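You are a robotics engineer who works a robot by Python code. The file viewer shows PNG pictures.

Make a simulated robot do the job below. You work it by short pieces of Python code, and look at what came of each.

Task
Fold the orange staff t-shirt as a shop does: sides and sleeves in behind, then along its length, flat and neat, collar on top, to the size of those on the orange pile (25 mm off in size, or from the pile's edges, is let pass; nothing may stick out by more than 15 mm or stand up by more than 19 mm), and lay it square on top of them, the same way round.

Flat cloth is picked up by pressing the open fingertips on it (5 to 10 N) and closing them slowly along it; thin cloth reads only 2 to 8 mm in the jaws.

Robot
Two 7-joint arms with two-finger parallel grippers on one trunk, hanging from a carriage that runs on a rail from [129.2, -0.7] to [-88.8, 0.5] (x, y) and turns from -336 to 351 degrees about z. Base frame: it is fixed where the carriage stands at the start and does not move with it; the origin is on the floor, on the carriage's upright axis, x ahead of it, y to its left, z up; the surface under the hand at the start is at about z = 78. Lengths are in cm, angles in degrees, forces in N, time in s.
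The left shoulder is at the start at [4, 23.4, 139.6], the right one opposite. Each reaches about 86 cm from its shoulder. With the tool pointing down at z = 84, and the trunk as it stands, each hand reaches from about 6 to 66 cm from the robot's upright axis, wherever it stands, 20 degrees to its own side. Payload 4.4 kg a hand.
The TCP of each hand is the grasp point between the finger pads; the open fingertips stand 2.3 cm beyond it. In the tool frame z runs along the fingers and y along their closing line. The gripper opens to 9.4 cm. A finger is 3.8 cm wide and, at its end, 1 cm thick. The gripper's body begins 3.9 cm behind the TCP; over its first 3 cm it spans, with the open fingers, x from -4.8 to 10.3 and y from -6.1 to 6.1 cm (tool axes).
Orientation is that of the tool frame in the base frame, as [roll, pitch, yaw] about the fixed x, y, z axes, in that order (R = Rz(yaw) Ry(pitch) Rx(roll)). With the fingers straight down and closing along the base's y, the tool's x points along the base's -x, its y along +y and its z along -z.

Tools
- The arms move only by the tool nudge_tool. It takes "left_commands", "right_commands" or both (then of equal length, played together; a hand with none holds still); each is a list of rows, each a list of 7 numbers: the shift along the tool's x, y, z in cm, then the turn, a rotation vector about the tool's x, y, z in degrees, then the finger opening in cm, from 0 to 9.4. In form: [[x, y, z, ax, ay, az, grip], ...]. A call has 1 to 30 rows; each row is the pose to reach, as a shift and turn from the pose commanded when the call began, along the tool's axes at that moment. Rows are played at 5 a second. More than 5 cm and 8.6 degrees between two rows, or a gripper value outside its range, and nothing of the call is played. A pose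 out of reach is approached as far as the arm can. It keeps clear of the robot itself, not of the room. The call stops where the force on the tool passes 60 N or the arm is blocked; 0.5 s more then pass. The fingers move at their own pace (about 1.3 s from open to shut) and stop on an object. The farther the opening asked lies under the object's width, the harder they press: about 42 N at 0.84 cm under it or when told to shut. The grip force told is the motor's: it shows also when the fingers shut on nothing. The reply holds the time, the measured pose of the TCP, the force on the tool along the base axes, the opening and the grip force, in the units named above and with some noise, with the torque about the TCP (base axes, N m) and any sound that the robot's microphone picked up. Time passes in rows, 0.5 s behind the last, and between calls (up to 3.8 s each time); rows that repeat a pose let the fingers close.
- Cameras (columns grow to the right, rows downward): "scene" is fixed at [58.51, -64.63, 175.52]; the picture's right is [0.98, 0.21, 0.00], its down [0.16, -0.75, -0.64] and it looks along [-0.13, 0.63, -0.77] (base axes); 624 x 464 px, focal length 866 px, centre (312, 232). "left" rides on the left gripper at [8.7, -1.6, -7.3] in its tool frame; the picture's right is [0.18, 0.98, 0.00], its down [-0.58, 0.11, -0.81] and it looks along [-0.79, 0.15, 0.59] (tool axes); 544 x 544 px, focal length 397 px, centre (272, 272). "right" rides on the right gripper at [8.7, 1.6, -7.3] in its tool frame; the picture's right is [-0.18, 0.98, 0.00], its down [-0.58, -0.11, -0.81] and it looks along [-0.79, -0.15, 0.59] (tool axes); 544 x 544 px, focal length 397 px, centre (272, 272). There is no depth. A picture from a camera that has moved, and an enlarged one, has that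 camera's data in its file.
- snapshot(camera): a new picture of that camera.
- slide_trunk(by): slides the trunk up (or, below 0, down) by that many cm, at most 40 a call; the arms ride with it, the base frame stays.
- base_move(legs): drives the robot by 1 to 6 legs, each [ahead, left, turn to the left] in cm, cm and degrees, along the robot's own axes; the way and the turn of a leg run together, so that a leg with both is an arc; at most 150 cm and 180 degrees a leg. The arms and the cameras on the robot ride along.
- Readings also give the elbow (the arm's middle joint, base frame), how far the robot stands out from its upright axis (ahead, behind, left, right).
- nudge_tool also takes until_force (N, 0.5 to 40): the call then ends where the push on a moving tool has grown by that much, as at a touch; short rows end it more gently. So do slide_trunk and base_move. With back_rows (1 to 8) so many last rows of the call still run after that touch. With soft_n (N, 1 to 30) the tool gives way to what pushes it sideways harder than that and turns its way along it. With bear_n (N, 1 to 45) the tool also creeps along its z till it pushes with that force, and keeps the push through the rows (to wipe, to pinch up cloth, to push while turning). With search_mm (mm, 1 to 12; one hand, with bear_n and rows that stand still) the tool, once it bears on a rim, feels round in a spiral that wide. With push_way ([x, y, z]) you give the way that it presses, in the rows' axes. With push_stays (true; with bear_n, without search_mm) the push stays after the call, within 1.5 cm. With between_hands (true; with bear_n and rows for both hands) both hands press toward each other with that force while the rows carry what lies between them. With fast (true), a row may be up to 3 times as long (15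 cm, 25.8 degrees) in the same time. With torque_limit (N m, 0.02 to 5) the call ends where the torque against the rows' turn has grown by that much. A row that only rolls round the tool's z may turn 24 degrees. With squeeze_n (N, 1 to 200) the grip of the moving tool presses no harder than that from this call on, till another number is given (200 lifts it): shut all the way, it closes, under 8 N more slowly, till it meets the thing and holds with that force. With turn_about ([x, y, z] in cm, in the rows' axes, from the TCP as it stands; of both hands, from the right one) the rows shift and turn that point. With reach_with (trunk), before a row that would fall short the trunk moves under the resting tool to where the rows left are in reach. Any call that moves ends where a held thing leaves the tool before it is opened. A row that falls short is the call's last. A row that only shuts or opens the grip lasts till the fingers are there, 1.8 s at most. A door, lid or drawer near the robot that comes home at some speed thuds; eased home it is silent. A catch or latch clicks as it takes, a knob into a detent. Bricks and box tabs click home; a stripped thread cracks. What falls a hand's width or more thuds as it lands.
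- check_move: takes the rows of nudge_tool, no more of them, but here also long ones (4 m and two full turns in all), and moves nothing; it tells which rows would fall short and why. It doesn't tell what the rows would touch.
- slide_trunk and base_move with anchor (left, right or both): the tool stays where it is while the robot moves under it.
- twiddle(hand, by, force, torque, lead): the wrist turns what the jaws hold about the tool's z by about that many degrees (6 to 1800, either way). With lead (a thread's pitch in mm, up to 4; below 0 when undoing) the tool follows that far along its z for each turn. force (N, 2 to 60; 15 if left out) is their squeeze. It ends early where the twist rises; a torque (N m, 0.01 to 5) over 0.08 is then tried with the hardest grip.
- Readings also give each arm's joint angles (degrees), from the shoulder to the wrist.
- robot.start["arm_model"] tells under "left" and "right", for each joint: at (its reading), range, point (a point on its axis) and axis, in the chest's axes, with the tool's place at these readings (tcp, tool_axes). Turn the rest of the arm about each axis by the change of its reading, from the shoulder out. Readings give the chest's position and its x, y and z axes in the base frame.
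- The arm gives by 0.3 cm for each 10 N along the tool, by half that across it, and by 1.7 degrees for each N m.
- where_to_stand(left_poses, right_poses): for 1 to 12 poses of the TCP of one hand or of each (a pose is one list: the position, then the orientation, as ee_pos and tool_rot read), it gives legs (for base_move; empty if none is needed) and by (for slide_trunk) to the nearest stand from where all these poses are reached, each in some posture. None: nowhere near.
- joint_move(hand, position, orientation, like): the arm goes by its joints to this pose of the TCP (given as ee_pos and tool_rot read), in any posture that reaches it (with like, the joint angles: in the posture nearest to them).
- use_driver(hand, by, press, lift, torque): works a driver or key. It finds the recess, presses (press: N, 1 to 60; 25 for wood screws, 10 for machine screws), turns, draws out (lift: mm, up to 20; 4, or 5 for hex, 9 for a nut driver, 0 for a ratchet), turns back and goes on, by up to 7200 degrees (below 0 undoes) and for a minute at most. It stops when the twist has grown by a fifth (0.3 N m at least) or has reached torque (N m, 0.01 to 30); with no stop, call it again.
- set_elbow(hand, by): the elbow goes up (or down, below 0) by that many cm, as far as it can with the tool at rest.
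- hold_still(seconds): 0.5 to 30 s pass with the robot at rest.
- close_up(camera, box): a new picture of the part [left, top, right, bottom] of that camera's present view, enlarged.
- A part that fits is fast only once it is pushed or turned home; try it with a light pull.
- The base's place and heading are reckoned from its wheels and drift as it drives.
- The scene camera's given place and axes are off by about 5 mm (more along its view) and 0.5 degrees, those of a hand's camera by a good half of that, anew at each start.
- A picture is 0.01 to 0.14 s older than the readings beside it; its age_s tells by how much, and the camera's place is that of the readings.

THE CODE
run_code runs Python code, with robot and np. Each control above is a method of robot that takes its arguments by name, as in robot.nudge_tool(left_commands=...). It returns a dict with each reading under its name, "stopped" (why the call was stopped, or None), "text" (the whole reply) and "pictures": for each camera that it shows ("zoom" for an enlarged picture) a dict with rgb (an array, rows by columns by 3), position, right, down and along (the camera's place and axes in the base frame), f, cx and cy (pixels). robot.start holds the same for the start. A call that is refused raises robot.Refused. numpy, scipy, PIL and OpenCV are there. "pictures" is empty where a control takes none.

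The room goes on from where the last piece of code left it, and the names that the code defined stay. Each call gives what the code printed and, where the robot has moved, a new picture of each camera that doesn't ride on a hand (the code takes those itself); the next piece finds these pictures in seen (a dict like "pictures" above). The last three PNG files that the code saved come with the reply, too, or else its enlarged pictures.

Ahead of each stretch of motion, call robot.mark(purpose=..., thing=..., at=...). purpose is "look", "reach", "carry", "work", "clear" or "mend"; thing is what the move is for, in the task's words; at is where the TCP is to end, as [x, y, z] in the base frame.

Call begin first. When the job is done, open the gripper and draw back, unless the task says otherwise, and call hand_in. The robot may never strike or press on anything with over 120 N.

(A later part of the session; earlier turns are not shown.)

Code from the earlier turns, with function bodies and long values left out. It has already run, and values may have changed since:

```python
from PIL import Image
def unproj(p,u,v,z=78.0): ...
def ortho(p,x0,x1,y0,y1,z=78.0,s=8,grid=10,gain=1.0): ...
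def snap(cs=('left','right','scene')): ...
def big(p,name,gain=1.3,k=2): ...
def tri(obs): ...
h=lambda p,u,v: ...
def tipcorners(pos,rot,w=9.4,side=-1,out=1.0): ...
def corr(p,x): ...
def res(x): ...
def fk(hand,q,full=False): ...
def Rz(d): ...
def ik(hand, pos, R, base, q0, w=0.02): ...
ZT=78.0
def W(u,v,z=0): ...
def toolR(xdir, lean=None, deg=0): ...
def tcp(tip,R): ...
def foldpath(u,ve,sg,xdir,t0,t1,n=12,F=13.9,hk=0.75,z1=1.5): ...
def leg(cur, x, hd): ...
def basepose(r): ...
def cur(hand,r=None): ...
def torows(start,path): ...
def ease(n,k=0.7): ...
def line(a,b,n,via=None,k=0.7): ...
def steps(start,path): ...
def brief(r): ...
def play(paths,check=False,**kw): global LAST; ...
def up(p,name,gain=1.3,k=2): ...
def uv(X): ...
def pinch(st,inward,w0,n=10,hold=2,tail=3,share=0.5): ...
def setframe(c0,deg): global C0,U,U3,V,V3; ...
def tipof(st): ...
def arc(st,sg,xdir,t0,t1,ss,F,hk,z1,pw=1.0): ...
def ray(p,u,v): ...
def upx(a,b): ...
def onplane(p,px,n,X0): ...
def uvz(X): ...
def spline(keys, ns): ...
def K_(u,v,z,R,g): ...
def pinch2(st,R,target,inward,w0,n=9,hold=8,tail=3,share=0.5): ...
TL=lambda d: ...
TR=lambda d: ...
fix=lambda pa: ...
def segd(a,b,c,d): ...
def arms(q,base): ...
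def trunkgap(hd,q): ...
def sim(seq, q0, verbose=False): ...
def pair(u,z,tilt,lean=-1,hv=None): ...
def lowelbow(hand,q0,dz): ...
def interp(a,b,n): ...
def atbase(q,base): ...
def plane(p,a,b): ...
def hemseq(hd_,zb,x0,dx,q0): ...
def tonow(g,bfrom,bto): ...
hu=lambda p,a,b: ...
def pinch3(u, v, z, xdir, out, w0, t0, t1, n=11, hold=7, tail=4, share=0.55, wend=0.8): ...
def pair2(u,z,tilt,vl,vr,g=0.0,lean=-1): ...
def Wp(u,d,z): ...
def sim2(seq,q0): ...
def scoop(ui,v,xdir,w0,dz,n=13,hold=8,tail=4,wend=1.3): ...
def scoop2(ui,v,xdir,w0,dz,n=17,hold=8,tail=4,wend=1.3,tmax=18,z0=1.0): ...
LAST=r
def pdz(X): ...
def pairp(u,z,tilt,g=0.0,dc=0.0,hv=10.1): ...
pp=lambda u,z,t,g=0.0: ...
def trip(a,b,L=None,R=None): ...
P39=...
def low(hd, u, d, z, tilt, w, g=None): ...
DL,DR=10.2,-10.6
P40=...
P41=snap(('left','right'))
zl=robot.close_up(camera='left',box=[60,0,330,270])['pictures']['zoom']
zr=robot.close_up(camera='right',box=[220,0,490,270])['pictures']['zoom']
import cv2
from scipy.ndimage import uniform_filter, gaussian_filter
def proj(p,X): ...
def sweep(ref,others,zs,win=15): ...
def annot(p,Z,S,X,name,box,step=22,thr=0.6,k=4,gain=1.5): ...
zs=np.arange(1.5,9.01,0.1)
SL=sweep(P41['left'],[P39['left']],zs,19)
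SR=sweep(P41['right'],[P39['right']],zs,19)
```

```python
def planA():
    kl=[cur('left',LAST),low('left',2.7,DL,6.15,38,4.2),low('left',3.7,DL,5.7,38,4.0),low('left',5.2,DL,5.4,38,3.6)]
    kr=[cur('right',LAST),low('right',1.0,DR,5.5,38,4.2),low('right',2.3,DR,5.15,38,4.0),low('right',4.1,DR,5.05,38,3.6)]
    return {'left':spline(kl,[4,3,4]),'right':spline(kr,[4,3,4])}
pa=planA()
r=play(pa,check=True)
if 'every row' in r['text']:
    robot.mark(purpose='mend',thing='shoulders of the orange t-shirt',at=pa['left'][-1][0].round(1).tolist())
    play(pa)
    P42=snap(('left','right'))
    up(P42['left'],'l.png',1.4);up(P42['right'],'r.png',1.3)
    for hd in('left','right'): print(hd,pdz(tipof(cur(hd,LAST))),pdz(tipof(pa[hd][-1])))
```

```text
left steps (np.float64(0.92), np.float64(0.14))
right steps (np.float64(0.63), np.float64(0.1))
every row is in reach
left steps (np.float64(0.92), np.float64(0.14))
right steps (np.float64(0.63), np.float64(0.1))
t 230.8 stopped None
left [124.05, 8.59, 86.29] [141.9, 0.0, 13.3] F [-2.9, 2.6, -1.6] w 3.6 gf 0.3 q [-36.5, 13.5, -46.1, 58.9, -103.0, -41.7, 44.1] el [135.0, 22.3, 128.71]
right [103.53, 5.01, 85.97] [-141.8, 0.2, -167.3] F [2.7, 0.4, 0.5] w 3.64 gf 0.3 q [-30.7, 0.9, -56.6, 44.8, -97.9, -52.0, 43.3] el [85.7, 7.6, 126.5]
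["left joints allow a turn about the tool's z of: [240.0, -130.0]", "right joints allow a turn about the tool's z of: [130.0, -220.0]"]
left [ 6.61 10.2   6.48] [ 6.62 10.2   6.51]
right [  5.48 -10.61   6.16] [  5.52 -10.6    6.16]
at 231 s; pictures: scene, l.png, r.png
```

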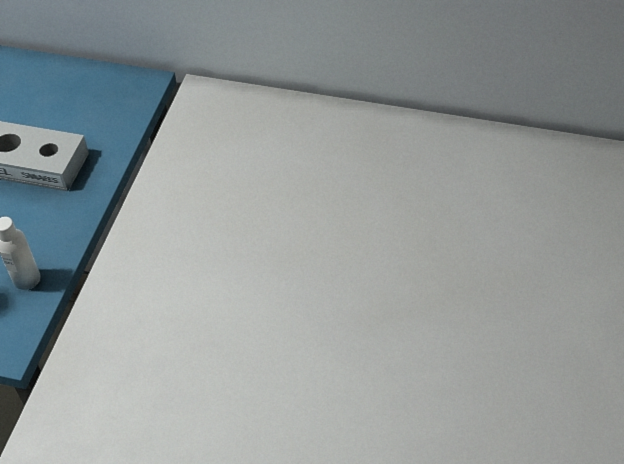

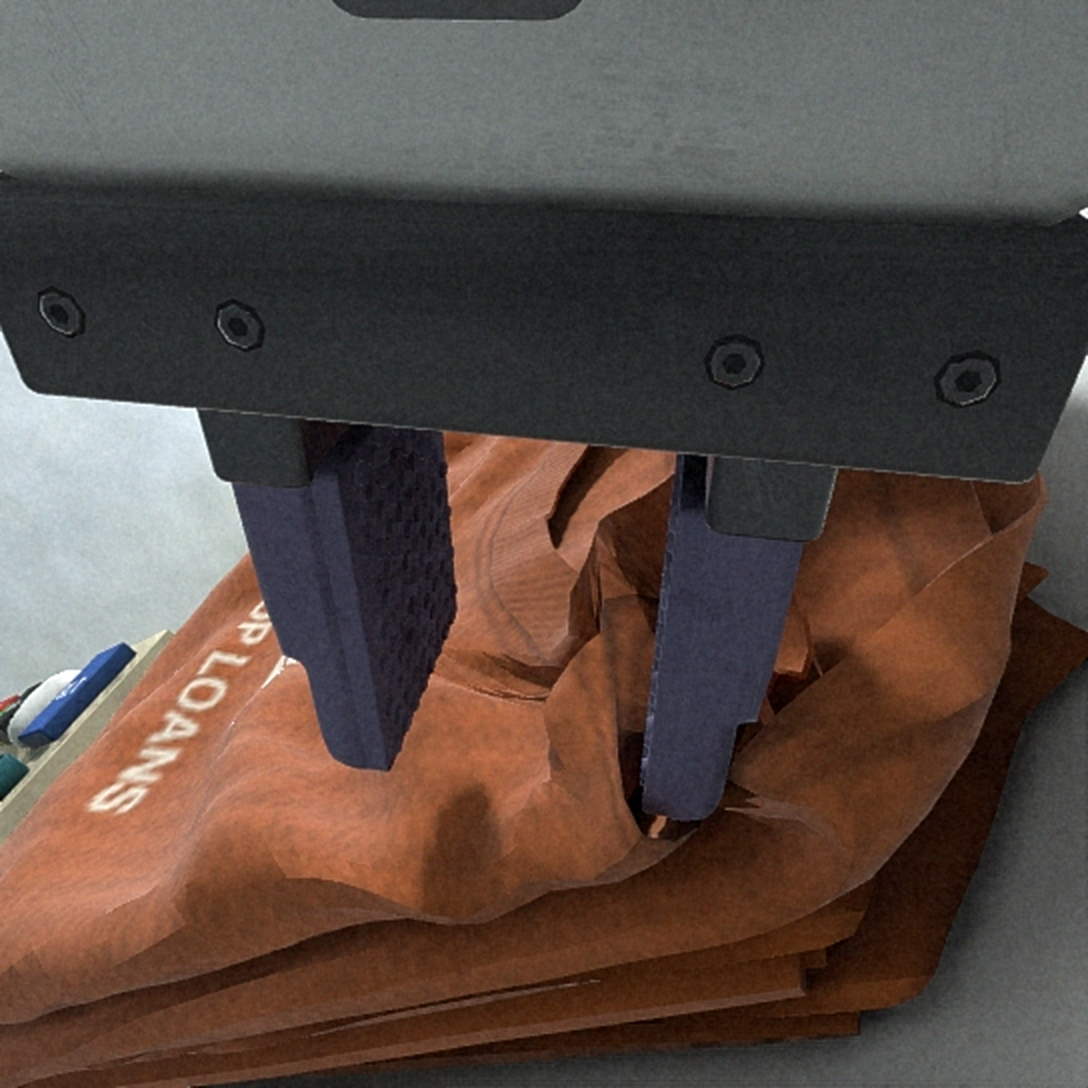

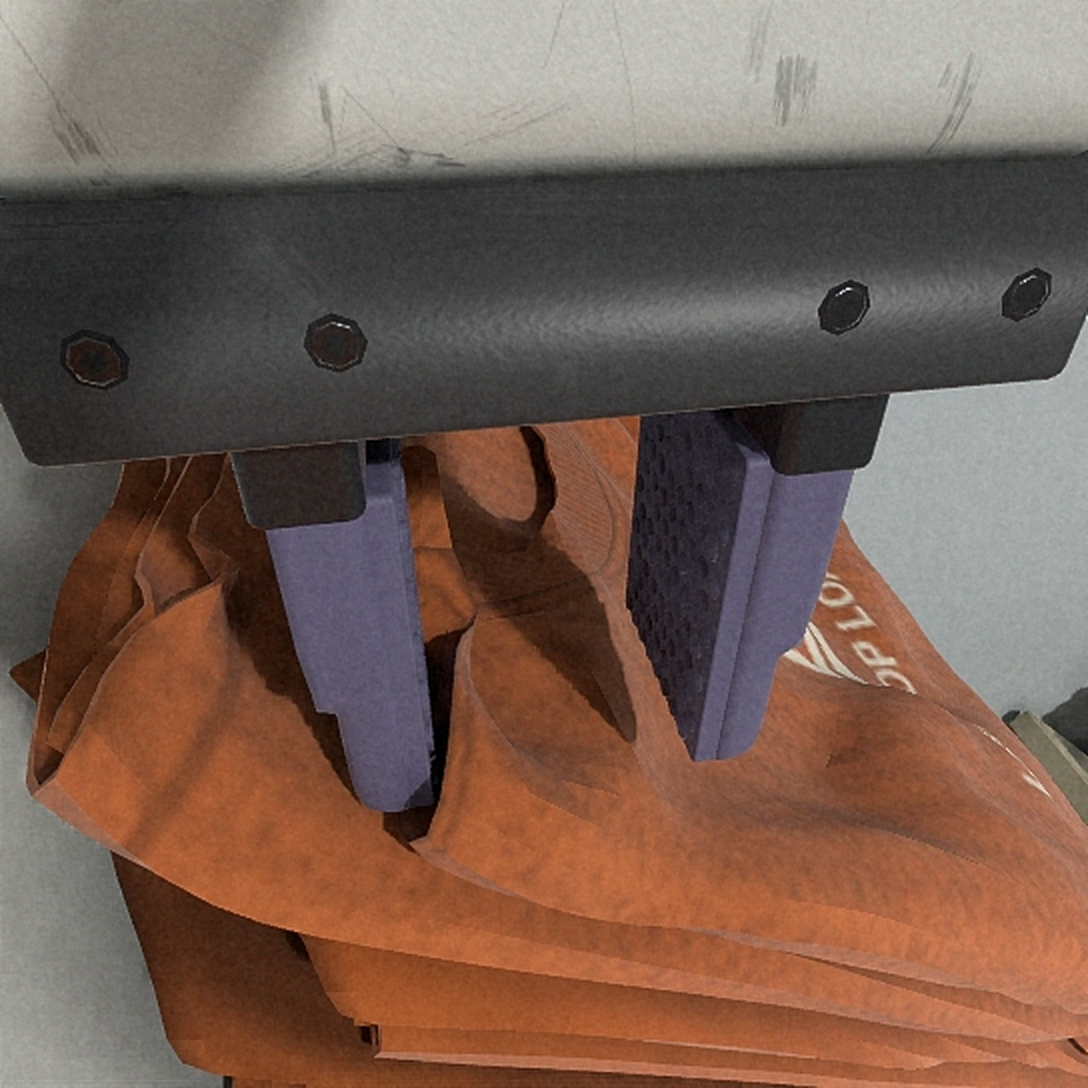

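```python
zl=robot.close_up(camera='left',box=[110,70,340,300])['pictures']['zoom']
zr=robot.close_up(camera='right',box=[190,70,420,300])['pictures']['zoom']
up(zl,'l.png',1.7);up(zr,'r.png',1.5)
```

```text
at 231 s; pictures: l.png, r.png
```

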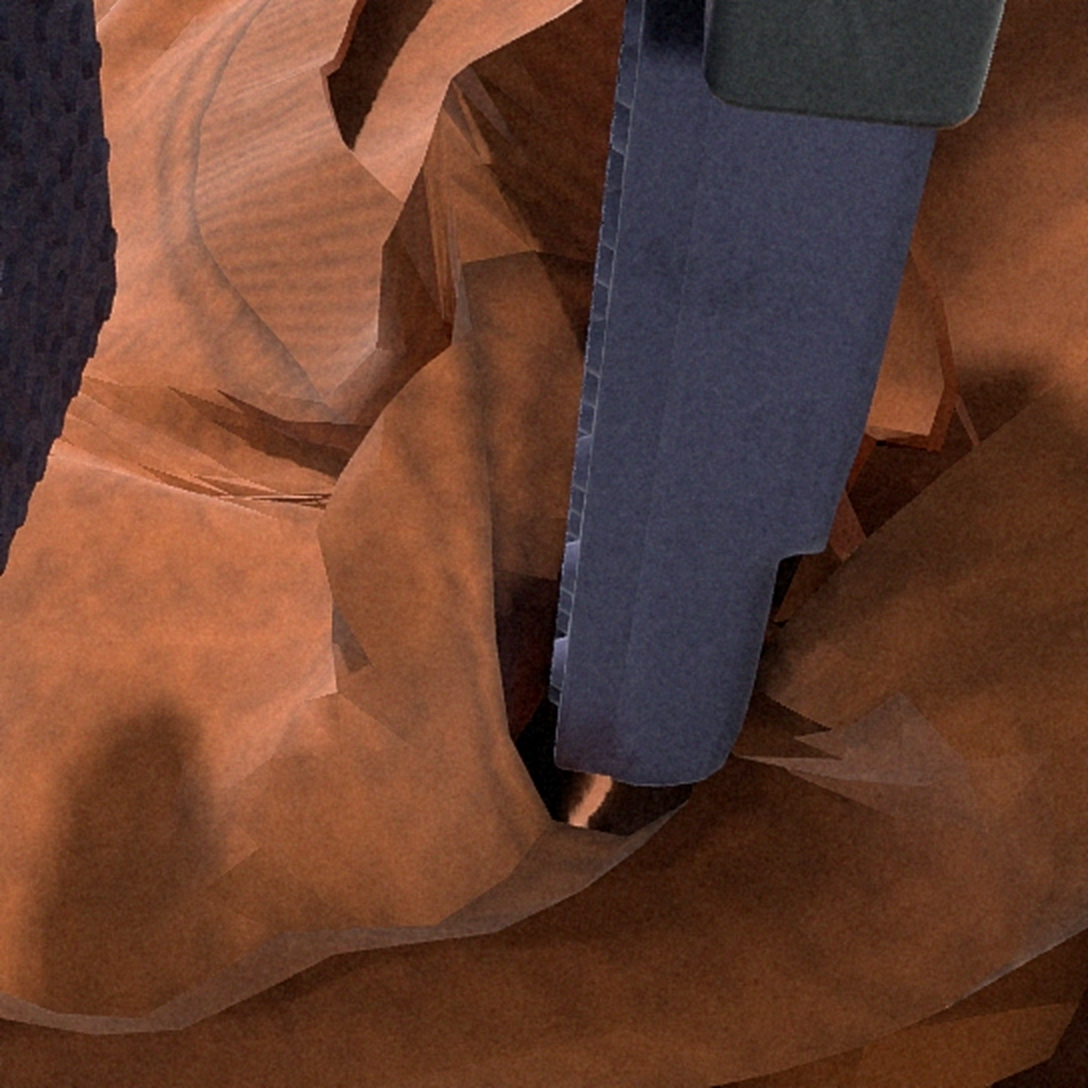

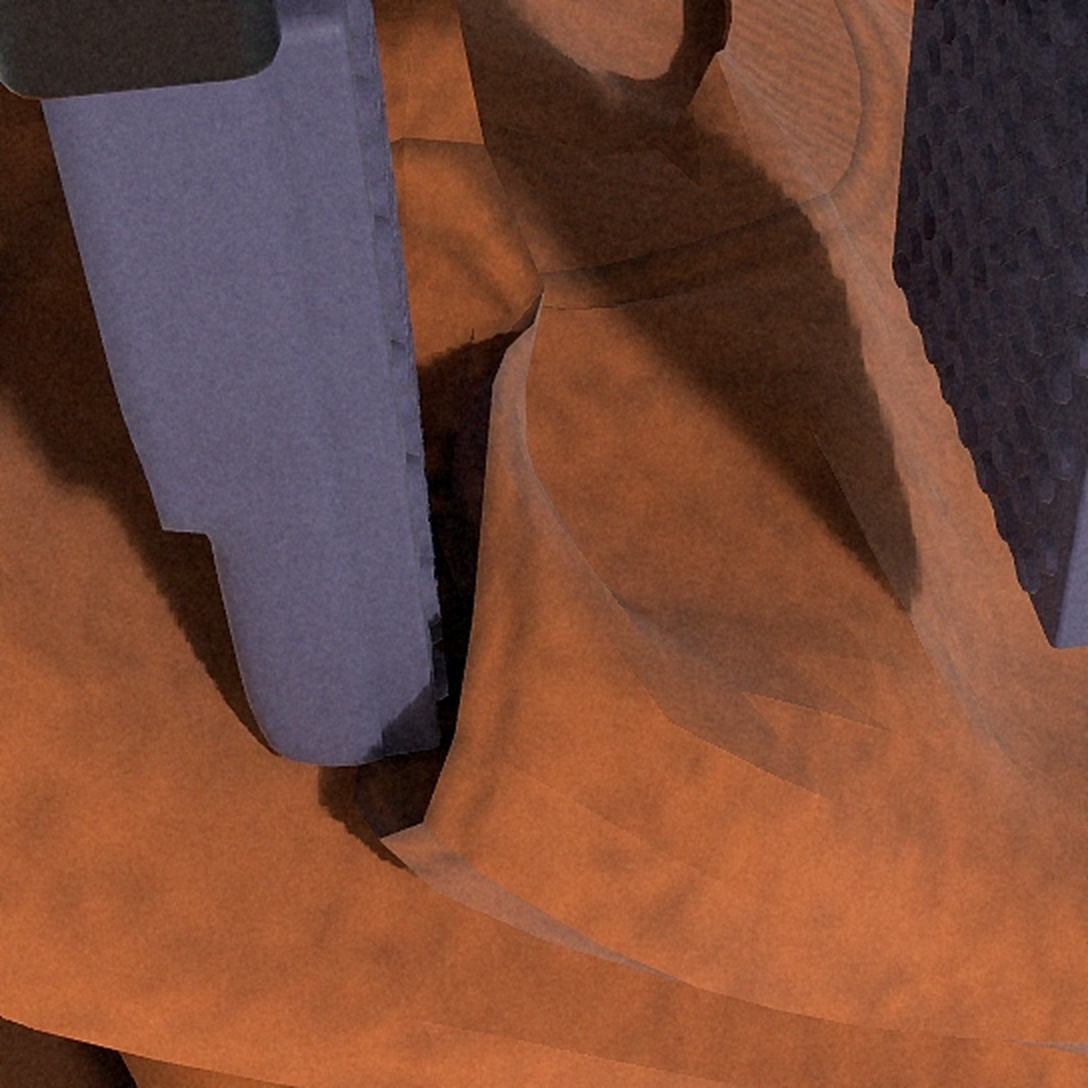

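```python
ws=[3.25,2.85,2.45,2.05,1.7,1.3,0.85,0.4,0.4,0.4,0.4]
pa={'left':[low('left',5.2,DL,5.4,38,w,w if w>=1.3 else 0.0) for w in ws],'right':[low('right',4.1,DR,5.05,38,w,w if w>=1.3 else 0.0) for w in ws]}
r=play(pa,check=True)
if 'every row' in r['text']:
    play(pa)
    P43=snap(('left','right'))
    up(P43['left'],'l.png',1.4);up(P43['right'],'r.png',1.3)
    for hd in('left','right'): print(hd,pdz(tipof(cur(hd,LAST))),pdz(tipof(pa[hd][-1])))
```

```text
left steps (np.float64(0.23), np.float64(0.32))
right steps (np.float64(0.23), np.float64(0.41))
every row is in reach
left steps (np.float64(0.23), np.float64(0.32))
right steps (np.float64(0.23), np.float64(0.41))
t 233.2 stopped None
left [123.73, 9.81, 85.38] [141.9, 0.0, 12.8] F [-2.3, 1.9, -2.6] w 0.21 gf 42.1 q [-35.0, 12.5, -48.3, 53.7, -105.3, -43.7, 48.4] el [134.5, 21.5, 128.1]
right [103.22, 6.12, 85.06] [-142.1, -0.2, -166.6] F [0.3, -1.0, 0.5] w 0.22 gf 41.7 q [-29.2, -1.1, -58.2, 38.1, -99.5, -53.2, 47.6] el [87.2, 7.1, 126.2]
["left joints allow a turn about the tool's z of: [240.0, -120.0]", "right joints allow a turn about the tool's z of: [120.0, -220.0]"]
left [ 5.34 10.15  5.57] [ 5.36 10.2   5.52]
right [  4.32 -10.65   5.25] [  4.26 -10.6    5.17]
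at 233 s; pictures: scene, l.png, r.png
```

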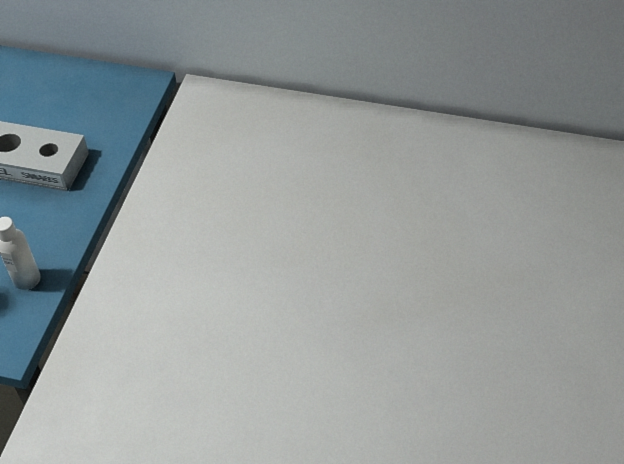

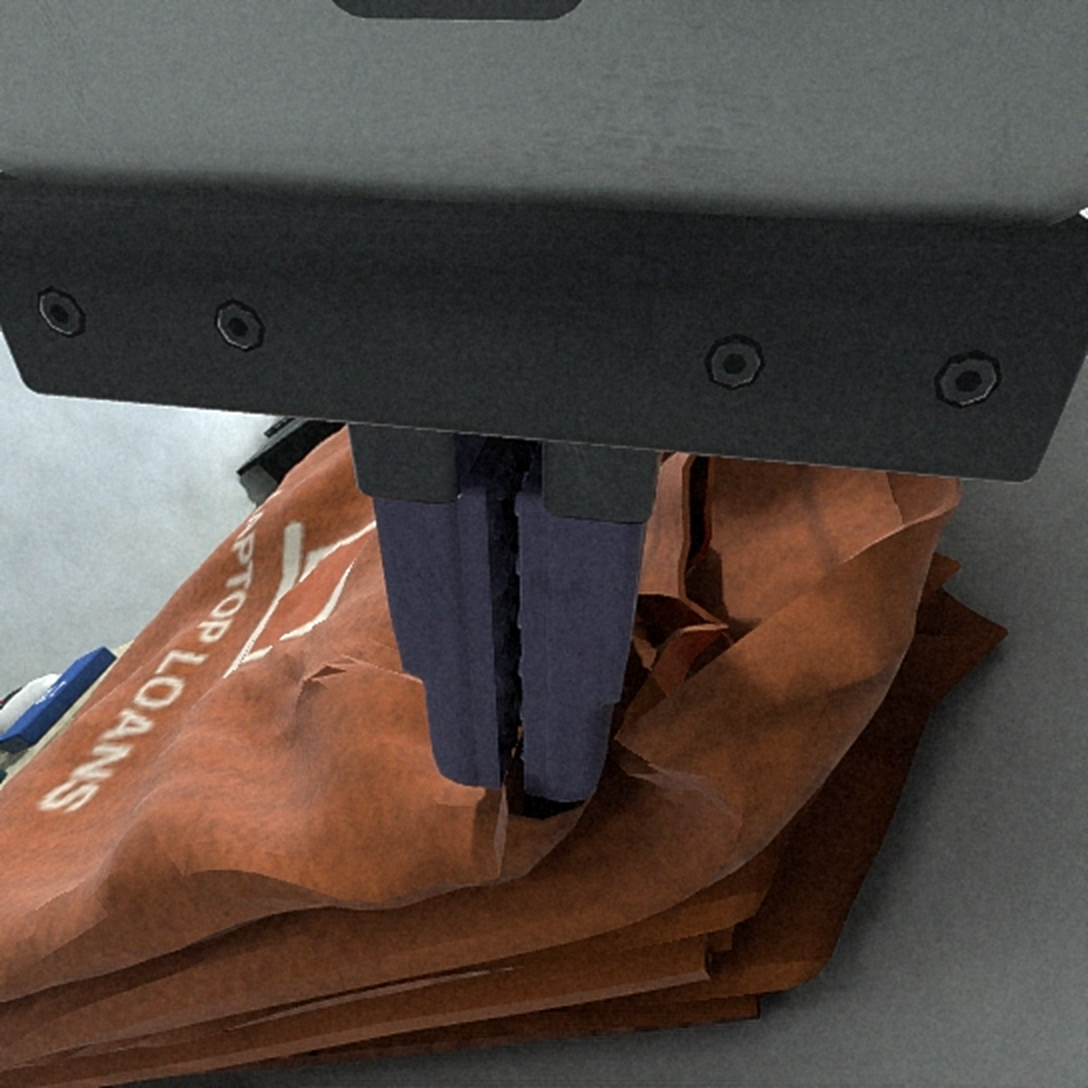

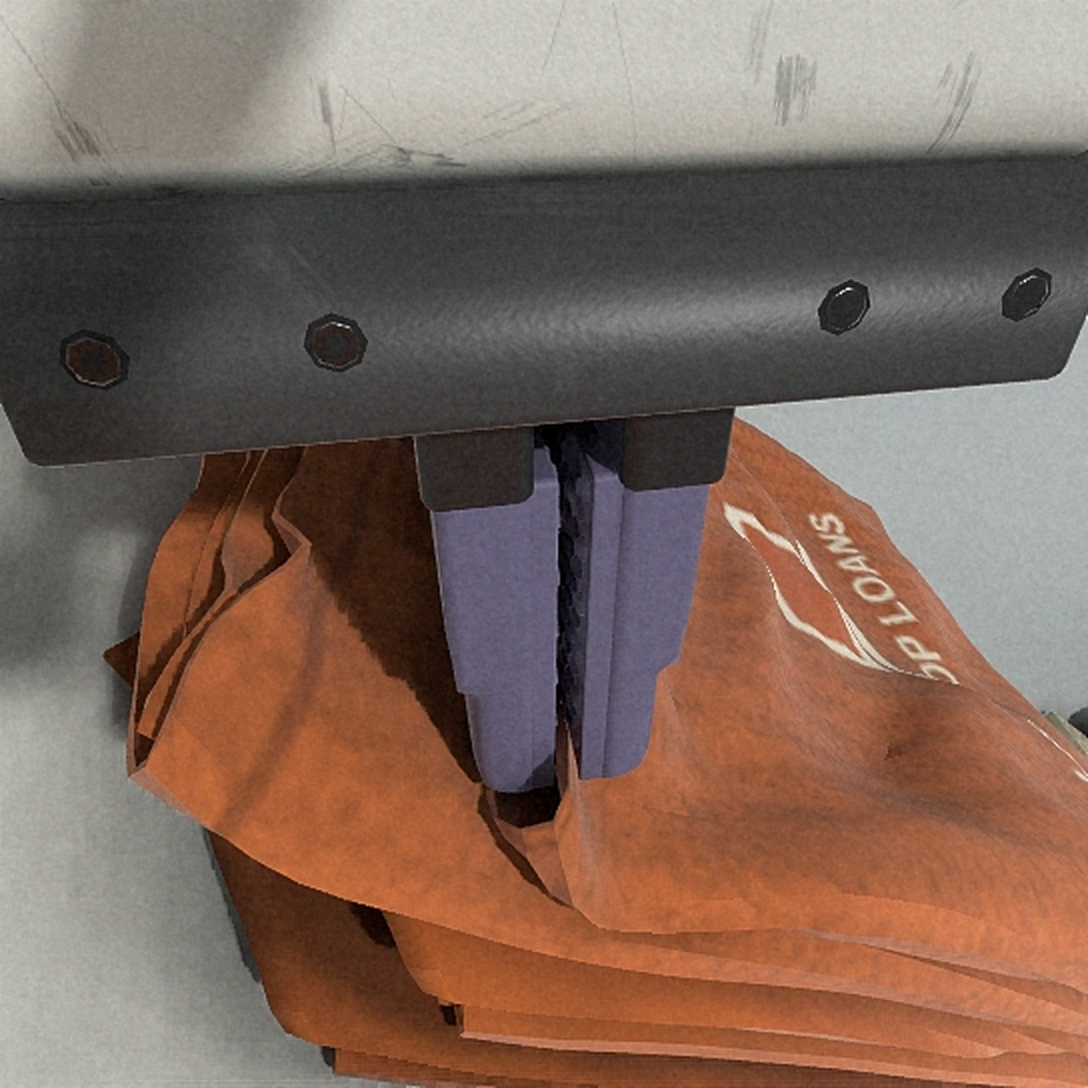

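```python
def planB(t1):
    kl=[cur('left',LAST)[:2]+(0.0,),low('left',2.6,DL,5.55,38+(t1-38)*.45,0.25,0.0),low('left',-0.3,DL,5.8,t1,0.25,0.0)]
    kr=[cur('right',LAST)[:2]+(0.0,),low('right',1.9,DR,5.65,38+(t1-38)*.45,0.25,0.0),low('right',-0.5,DR,5.8,t1,0.25,0.0)]
    return {'left':spline(kl,[6,7]),'right':spline(kr,[6,7])}
pa=planB(46)
r=play(pa,check=True)
if 'every row' in r['text']:
    robot.mark(purpose='mend',thing='collar half of the orange t-shirt, drawn over its hem',at=pa['left'][-1][0].round(1).tolist())
    play(pa)
    P44=snap(('left','right'))
    up(P44['left'],'l.png',1.4);up(P44['right'],'r.png',1.3)
    for hd in('left','right'): print(hd,pdz(tipof(cur(hd,LAST))),pdz(tipof(pa[hd][-1])))
```

```text
left steps (np.float64(0.6), np.float64(0.83))
right steps (np.float64(0.54), np.float64(0.83))
right hand would fall short: row 8, 9, 10, 11, 12, 13 (row 8: the arm would meet the robot's body; short by 0.5 cm and 1.0 degrees; the last pose is in reach with the trunk moved by -10.0 cm; with reach_with the robot looks for a place from which the rows are in reach)
at 233 s; pictures: scene
```

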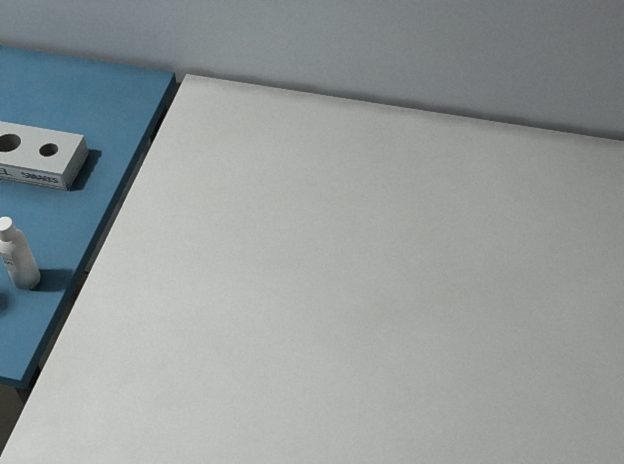

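```python
for t1 in (42,40,38,35,32):
    pa=planB(t1)
    r=play(pa,check=True)
    if 'every row' in r['text']: break
print(t1)
if 'every row' in r['text']:
    robot.mark(purpose='mend',thing='collar half of the orange t-shirt, drawn over its hem',at=pa['left'][-1][0].round(1).tolist())
    play(pa)
    P44=snap(('left','right'))
    up(P44['left'],'l.png',1.4);up(P44['right'],'r.png',1.3)
    for hd in('left','right'): print(hd,pdz(tipof(cur(hd,LAST))),pdz(tipof(pa[hd][-1])))
```

```text
left steps (np.float64(0.59), np.float64(0.42))
right steps (np.float64(0.53), np.float64(0.43))
right hand would fall short: row 10, 11, 12, 13 (row 10: the arm would meet the robot's body; short by 0.3 cm and 0.0 degrees; the last pose is in reach with the trunk moved by -10.0 cm; with reach_with the robot looks for a place from which the rows are in reach)
left steps (np.float64(0.58), np.float64(0.21))
right steps (np.float64(0.53), np.float64(0.24))
every row is in reach
40
left steps (np.float64(0.58), np.float64(0.21))
right steps (np.float64(0.53), np.float64(0.24))
t 236.6 stopped None
left [122.61, 15.24, 85.63] [140.1, 0.0, 13.2] F [-2.2, 1.1, -2.0] w 0.21 gf 41.8 q [-35.2, 10.1, -53.4, 42.9, -110.6, -52.8, 58.9] el [132.7, 21.5, 128.1]
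right [102.27, 10.84, 85.57] [-139.8, 0.2, -167.0] F [1.3, -0.7, -1.4] w 0.22 gf 41.9 q [-27.5, -7.6, -67.0, 19.0, -101.1, -62.8, 62.2] el [91.7, 7.2, 126.5]
["left joints allow a turn about the tool's z of: [240.0, -110.0]", "right joints allow a turn about the tool's z of: [110.0, 0.0]"]
left [-0.14 10.29  5.87] [-0.2  10.2   5.88]
right [ -0.42 -10.51   5.81] [ -0.4  -10.6    5.88]
at 237 s; pictures: scene, l.png, r.png
```

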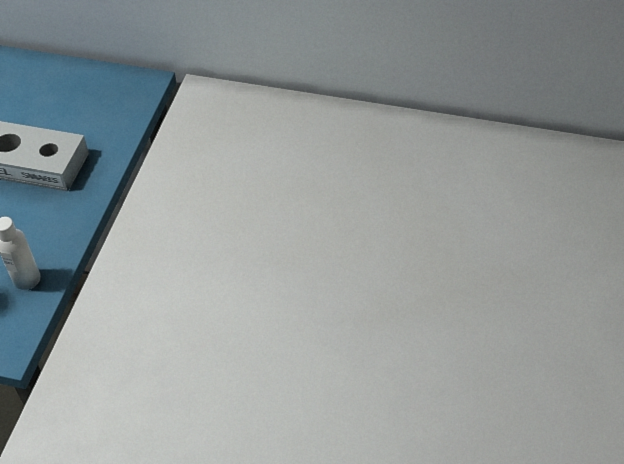

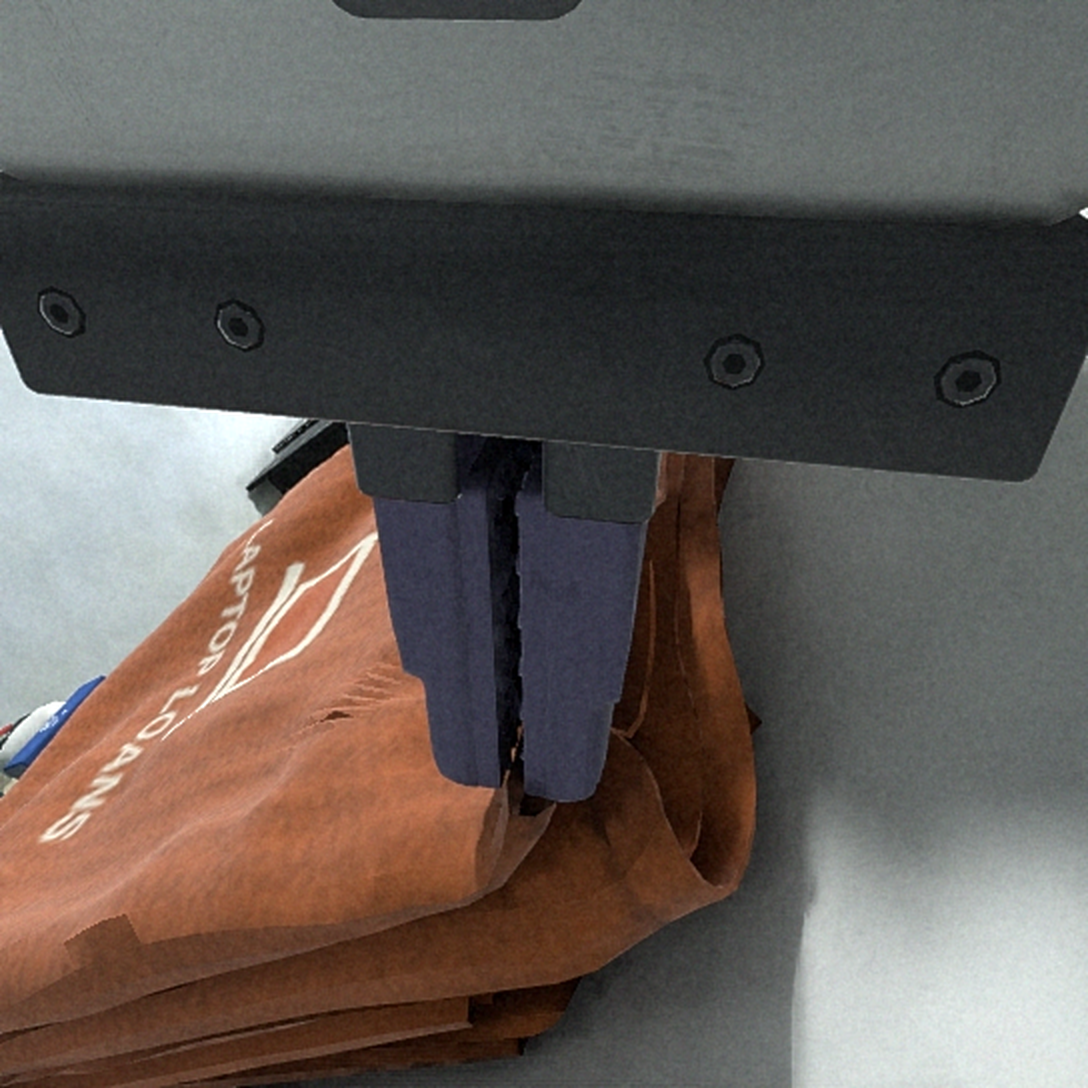

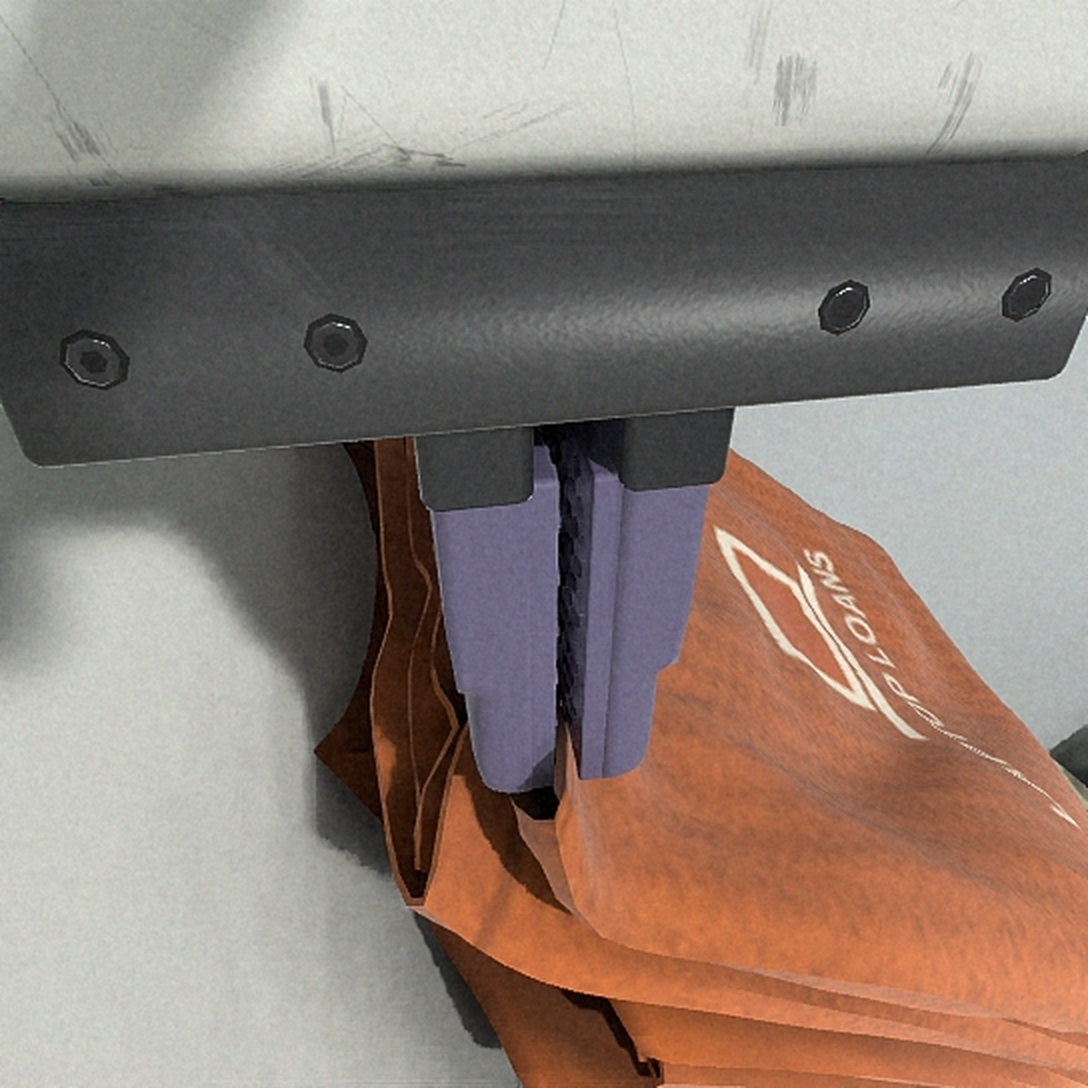

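```python
def rayp(p,a,b,zs):
    u_,v_=upx(a,b)
    d=np.array(p['along'])+np.array(p['right'])*(u_-p['cx'])/p['f']+np.array(p['down'])*(v_-p['cy'])/p['f'];o=np.array(p['position'])
    return [pdz(o+d*(ZT+z-o[2])/d[2]).tolist() for z in zs]
print('R hem corner',rayp(P44['right'],412,905,[3.3,3.8,4.3]))
print('R hem low edge',rayp(P44['right'],373,700,[3.0,3.5,4]))
print('R shoulder corner',rayp(P44['right'],520,820,[5,5.5,6]))
print('R pile tip',rayp(P44['right'],315,750,[1.5,2.1,2.6]))
print('L hem corner',rayp(P44['left'],728,890,[3.3,3.8,4.3,4.8]))
print('L hem low edge',rayp(P44['left'],755,790,[3.0,3.5,4]))
print('L shoulder corner',rayp(P44['left'],553,803,[5,5.5,6]))
print('L pile tip',rayp(P44['left'],762,722,[1.5,2.1,2.6]))
print('before R hem corner',rayp(P43['right'],130,775,[3.3,3.8,4.3]))
print('text L', rayp(P44['left'],60,830,[6,6.5]),rayp(P43['left'],60,803,[6,6.5]))
print('text R', rayp(P44['right'],815,557,[6,6.5]),rayp(P43['right'],825,520,[6,6.5]))
zl=robot.close_up(camera='left',box=[110,30,340,260])['pictures']['zoom']
zr=robot.close_up(camera='right',box=[190,30,420,260])['pictures']['zoom']
up(zl,'l.png',1.7);up(zr,'r.png',1.5)
```

```text
R hem corner [[-1.44, -12.99, 3.3], [-1.81, -13.35, 3.8], [-2.17, -13.71, 4.3]]
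R hem low edge [[-1.82, -8.93, 3.0], [-2.15, -9.51, 3.5], [-2.49, -10.08, 4.0]]
R shoulder corner [[-0.69, -12.46, 5.0], [-1.2, -12.95, 5.5], [-1.71, -13.44, 6.0]]
R pile tip [[-2.1, -9.07, 1.5], [-2.43, -9.65, 2.1], [-2.7, -10.14, 2.6]]
L hem corner [[-1.98, 12.64, 3.3], [-2.29, 13.0, 3.8], [-2.61, 13.37, 4.3], [-2.92, 13.73, 4.8]]
L hem low edge [[-2.27, 10.85, 3.0], [-2.56, 11.3, 3.5], [-2.84, 11.75, 4.0]]
L shoulder corner [[0.03, 11.72, 5.0], [-0.5, 12.23, 5.5], [-1.03, 12.75, 6.0]]
L pile tip [[-1.6, 7.97, 1.5], [-1.93, 8.59, 2.1], [-2.21, 9.11, 2.6]]
before R hem corner [[-1.02, -12.63, 3.3], [-1.13, -13.03, 3.8], [-1.23, -13.43, 4.3]]
text L [[22.91, 6.13, 6.0], [20.44, 7.18, 6.5]] [[26.38, 6.06, 6.0], [24.06, 7.12, 6.5]]
text R [[22.75, 9.69, 6.0], [20.22, 7.3, 6.5]] [[26.86, 10.61, 6.0], [24.32, 8.04, 6.5]]
at 237 s; pictures: l.png, r.png
```

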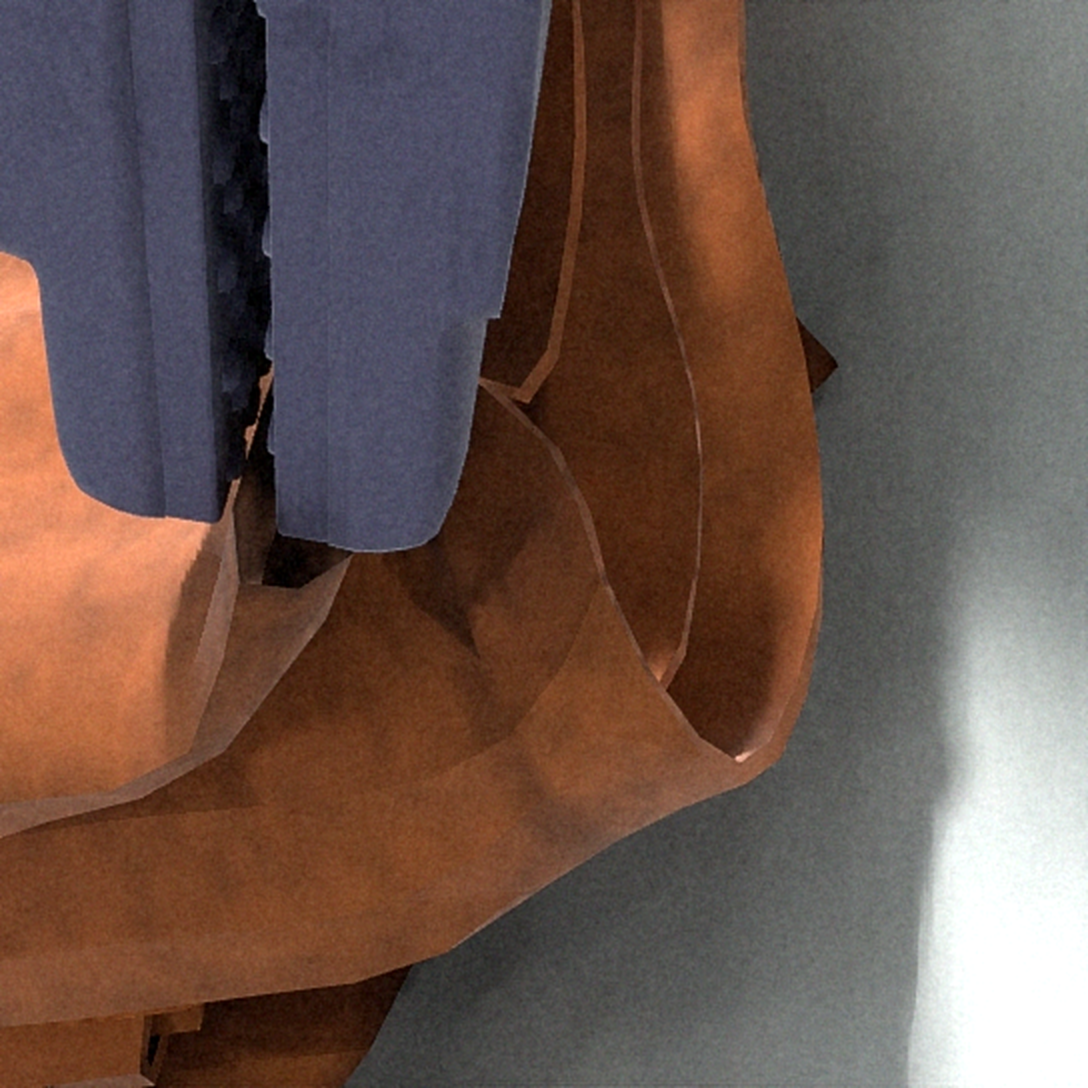

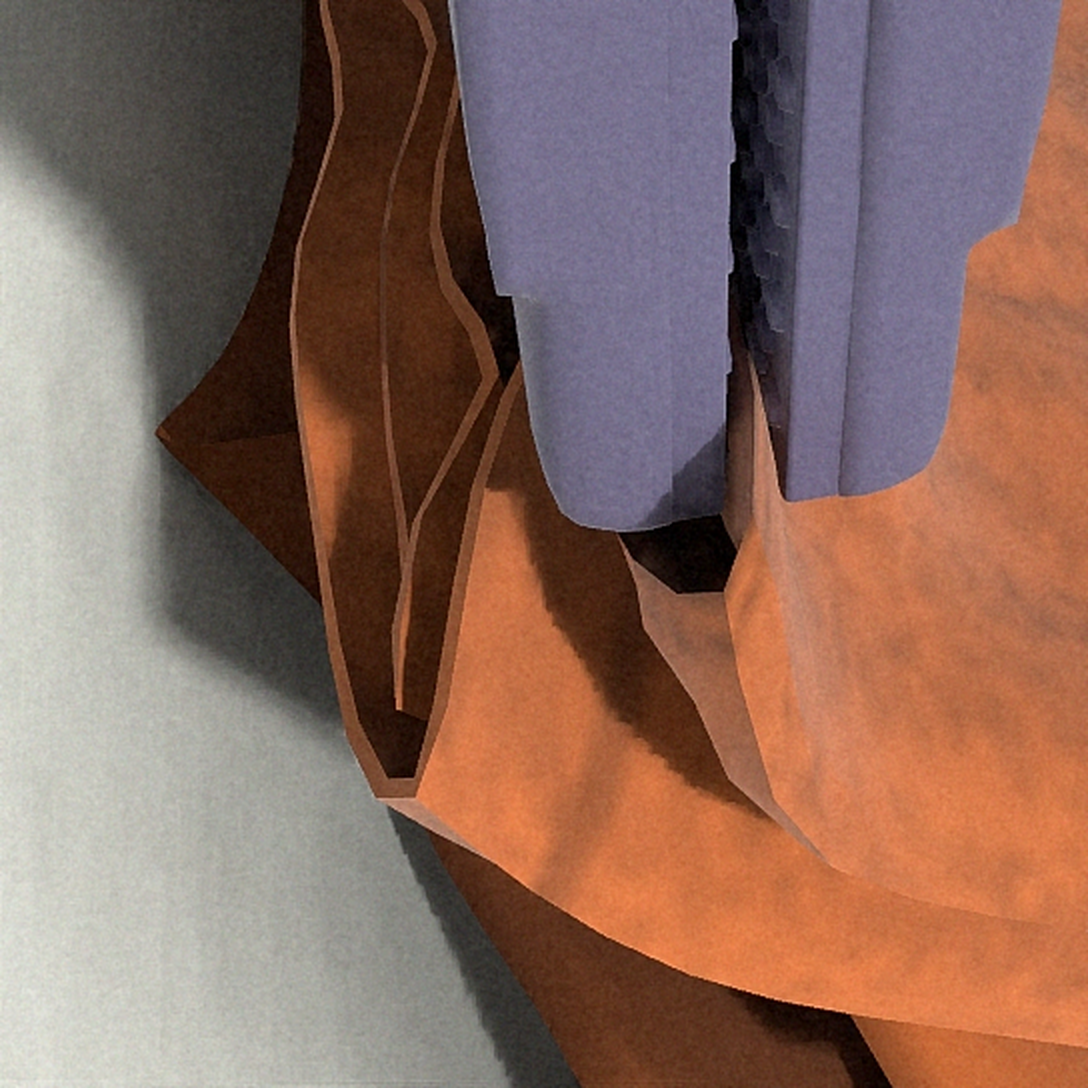

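```python
def planC(t1):
    kl=[cur('left',LAST)[:2]+(0.0,),low('left',-1.3,DL+.1,6.7,(40+t1)/2,0.25,0.0),low('left',-2.5,DL+.1,6.0,t1,0.25,0.0)]
    kr=[cur('right',LAST)[:2]+(0.0,),low('right',-1.1,DR,6.7,(40+t1)/2,0.25,0.0),low('right',-1.9,DR,5.9,t1,0.25,0.0)]
    return {'left':spline(kl,[4,4]),'right':spline(kr,[4,4])}
for t1 in (37,35,33,31,29):
    pa=planC(t1)
    r=play(pa,check=True)
    if 'every row' in r['text']: break
print(t1)
if 'every row' in r['text']:
    robot.mark(purpose='mend',thing='collar half of the orange t-shirt, drawn over its hem',at=pa['left'][-1][0].round(1).tolist())
    play(pa)
    P45=snap(('left','right'))
    up(P45['left'],'l.png',1.5);up(P45['right'],'r.png',1.3)
    for hd in('left','right'): print(hd,pdz(tipof(cur(hd,LAST))),pdz(tipof(pa[hd][-1])))
```

```text
left steps (np.float64(0.47), np.float64(0.49))
right steps (np.float64(0.39), np.float64(0.56))
every row is in reach
37
left steps (np.float64(0.47), np.float64(0.49))
right steps (np.float64(0.39), np.float64(0.56))
t 238.9 stopped None
left [122.07, 17.37, 85.91] [143.0, -0.1, 12.8] F [-2.9, 1.9, -1.5] w 0.21 gf 41.9 q [-36.8, 10.3, -53.5, 43.3, -109.5, -51.5, 57.8] el [132.6, 22.4, 128.6]
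right [101.9, 12.05, 85.8] [-143.0, -0.3, -167.4] F [1.7, 1.0, 0.3] w 0.22 gf 41.7 q [-29.8, -5.0, -65.4, 25.9, -98.8, -60.1, 57.0] el [89.7, 8.2, 126.8]
["left joints allow a turn about the tool's z of: [240.0, -110.0]", "right joints allow a turn about the tool's z of: [110.0, -230.0]"]
left [-2.43 10.24  6.07] [-2.4  10.3   6.08]
right [ -1.78 -10.63   5.96] [ -1.8  -10.6    5.98]
at 239 s; pictures: scene, l.png, r.png
```

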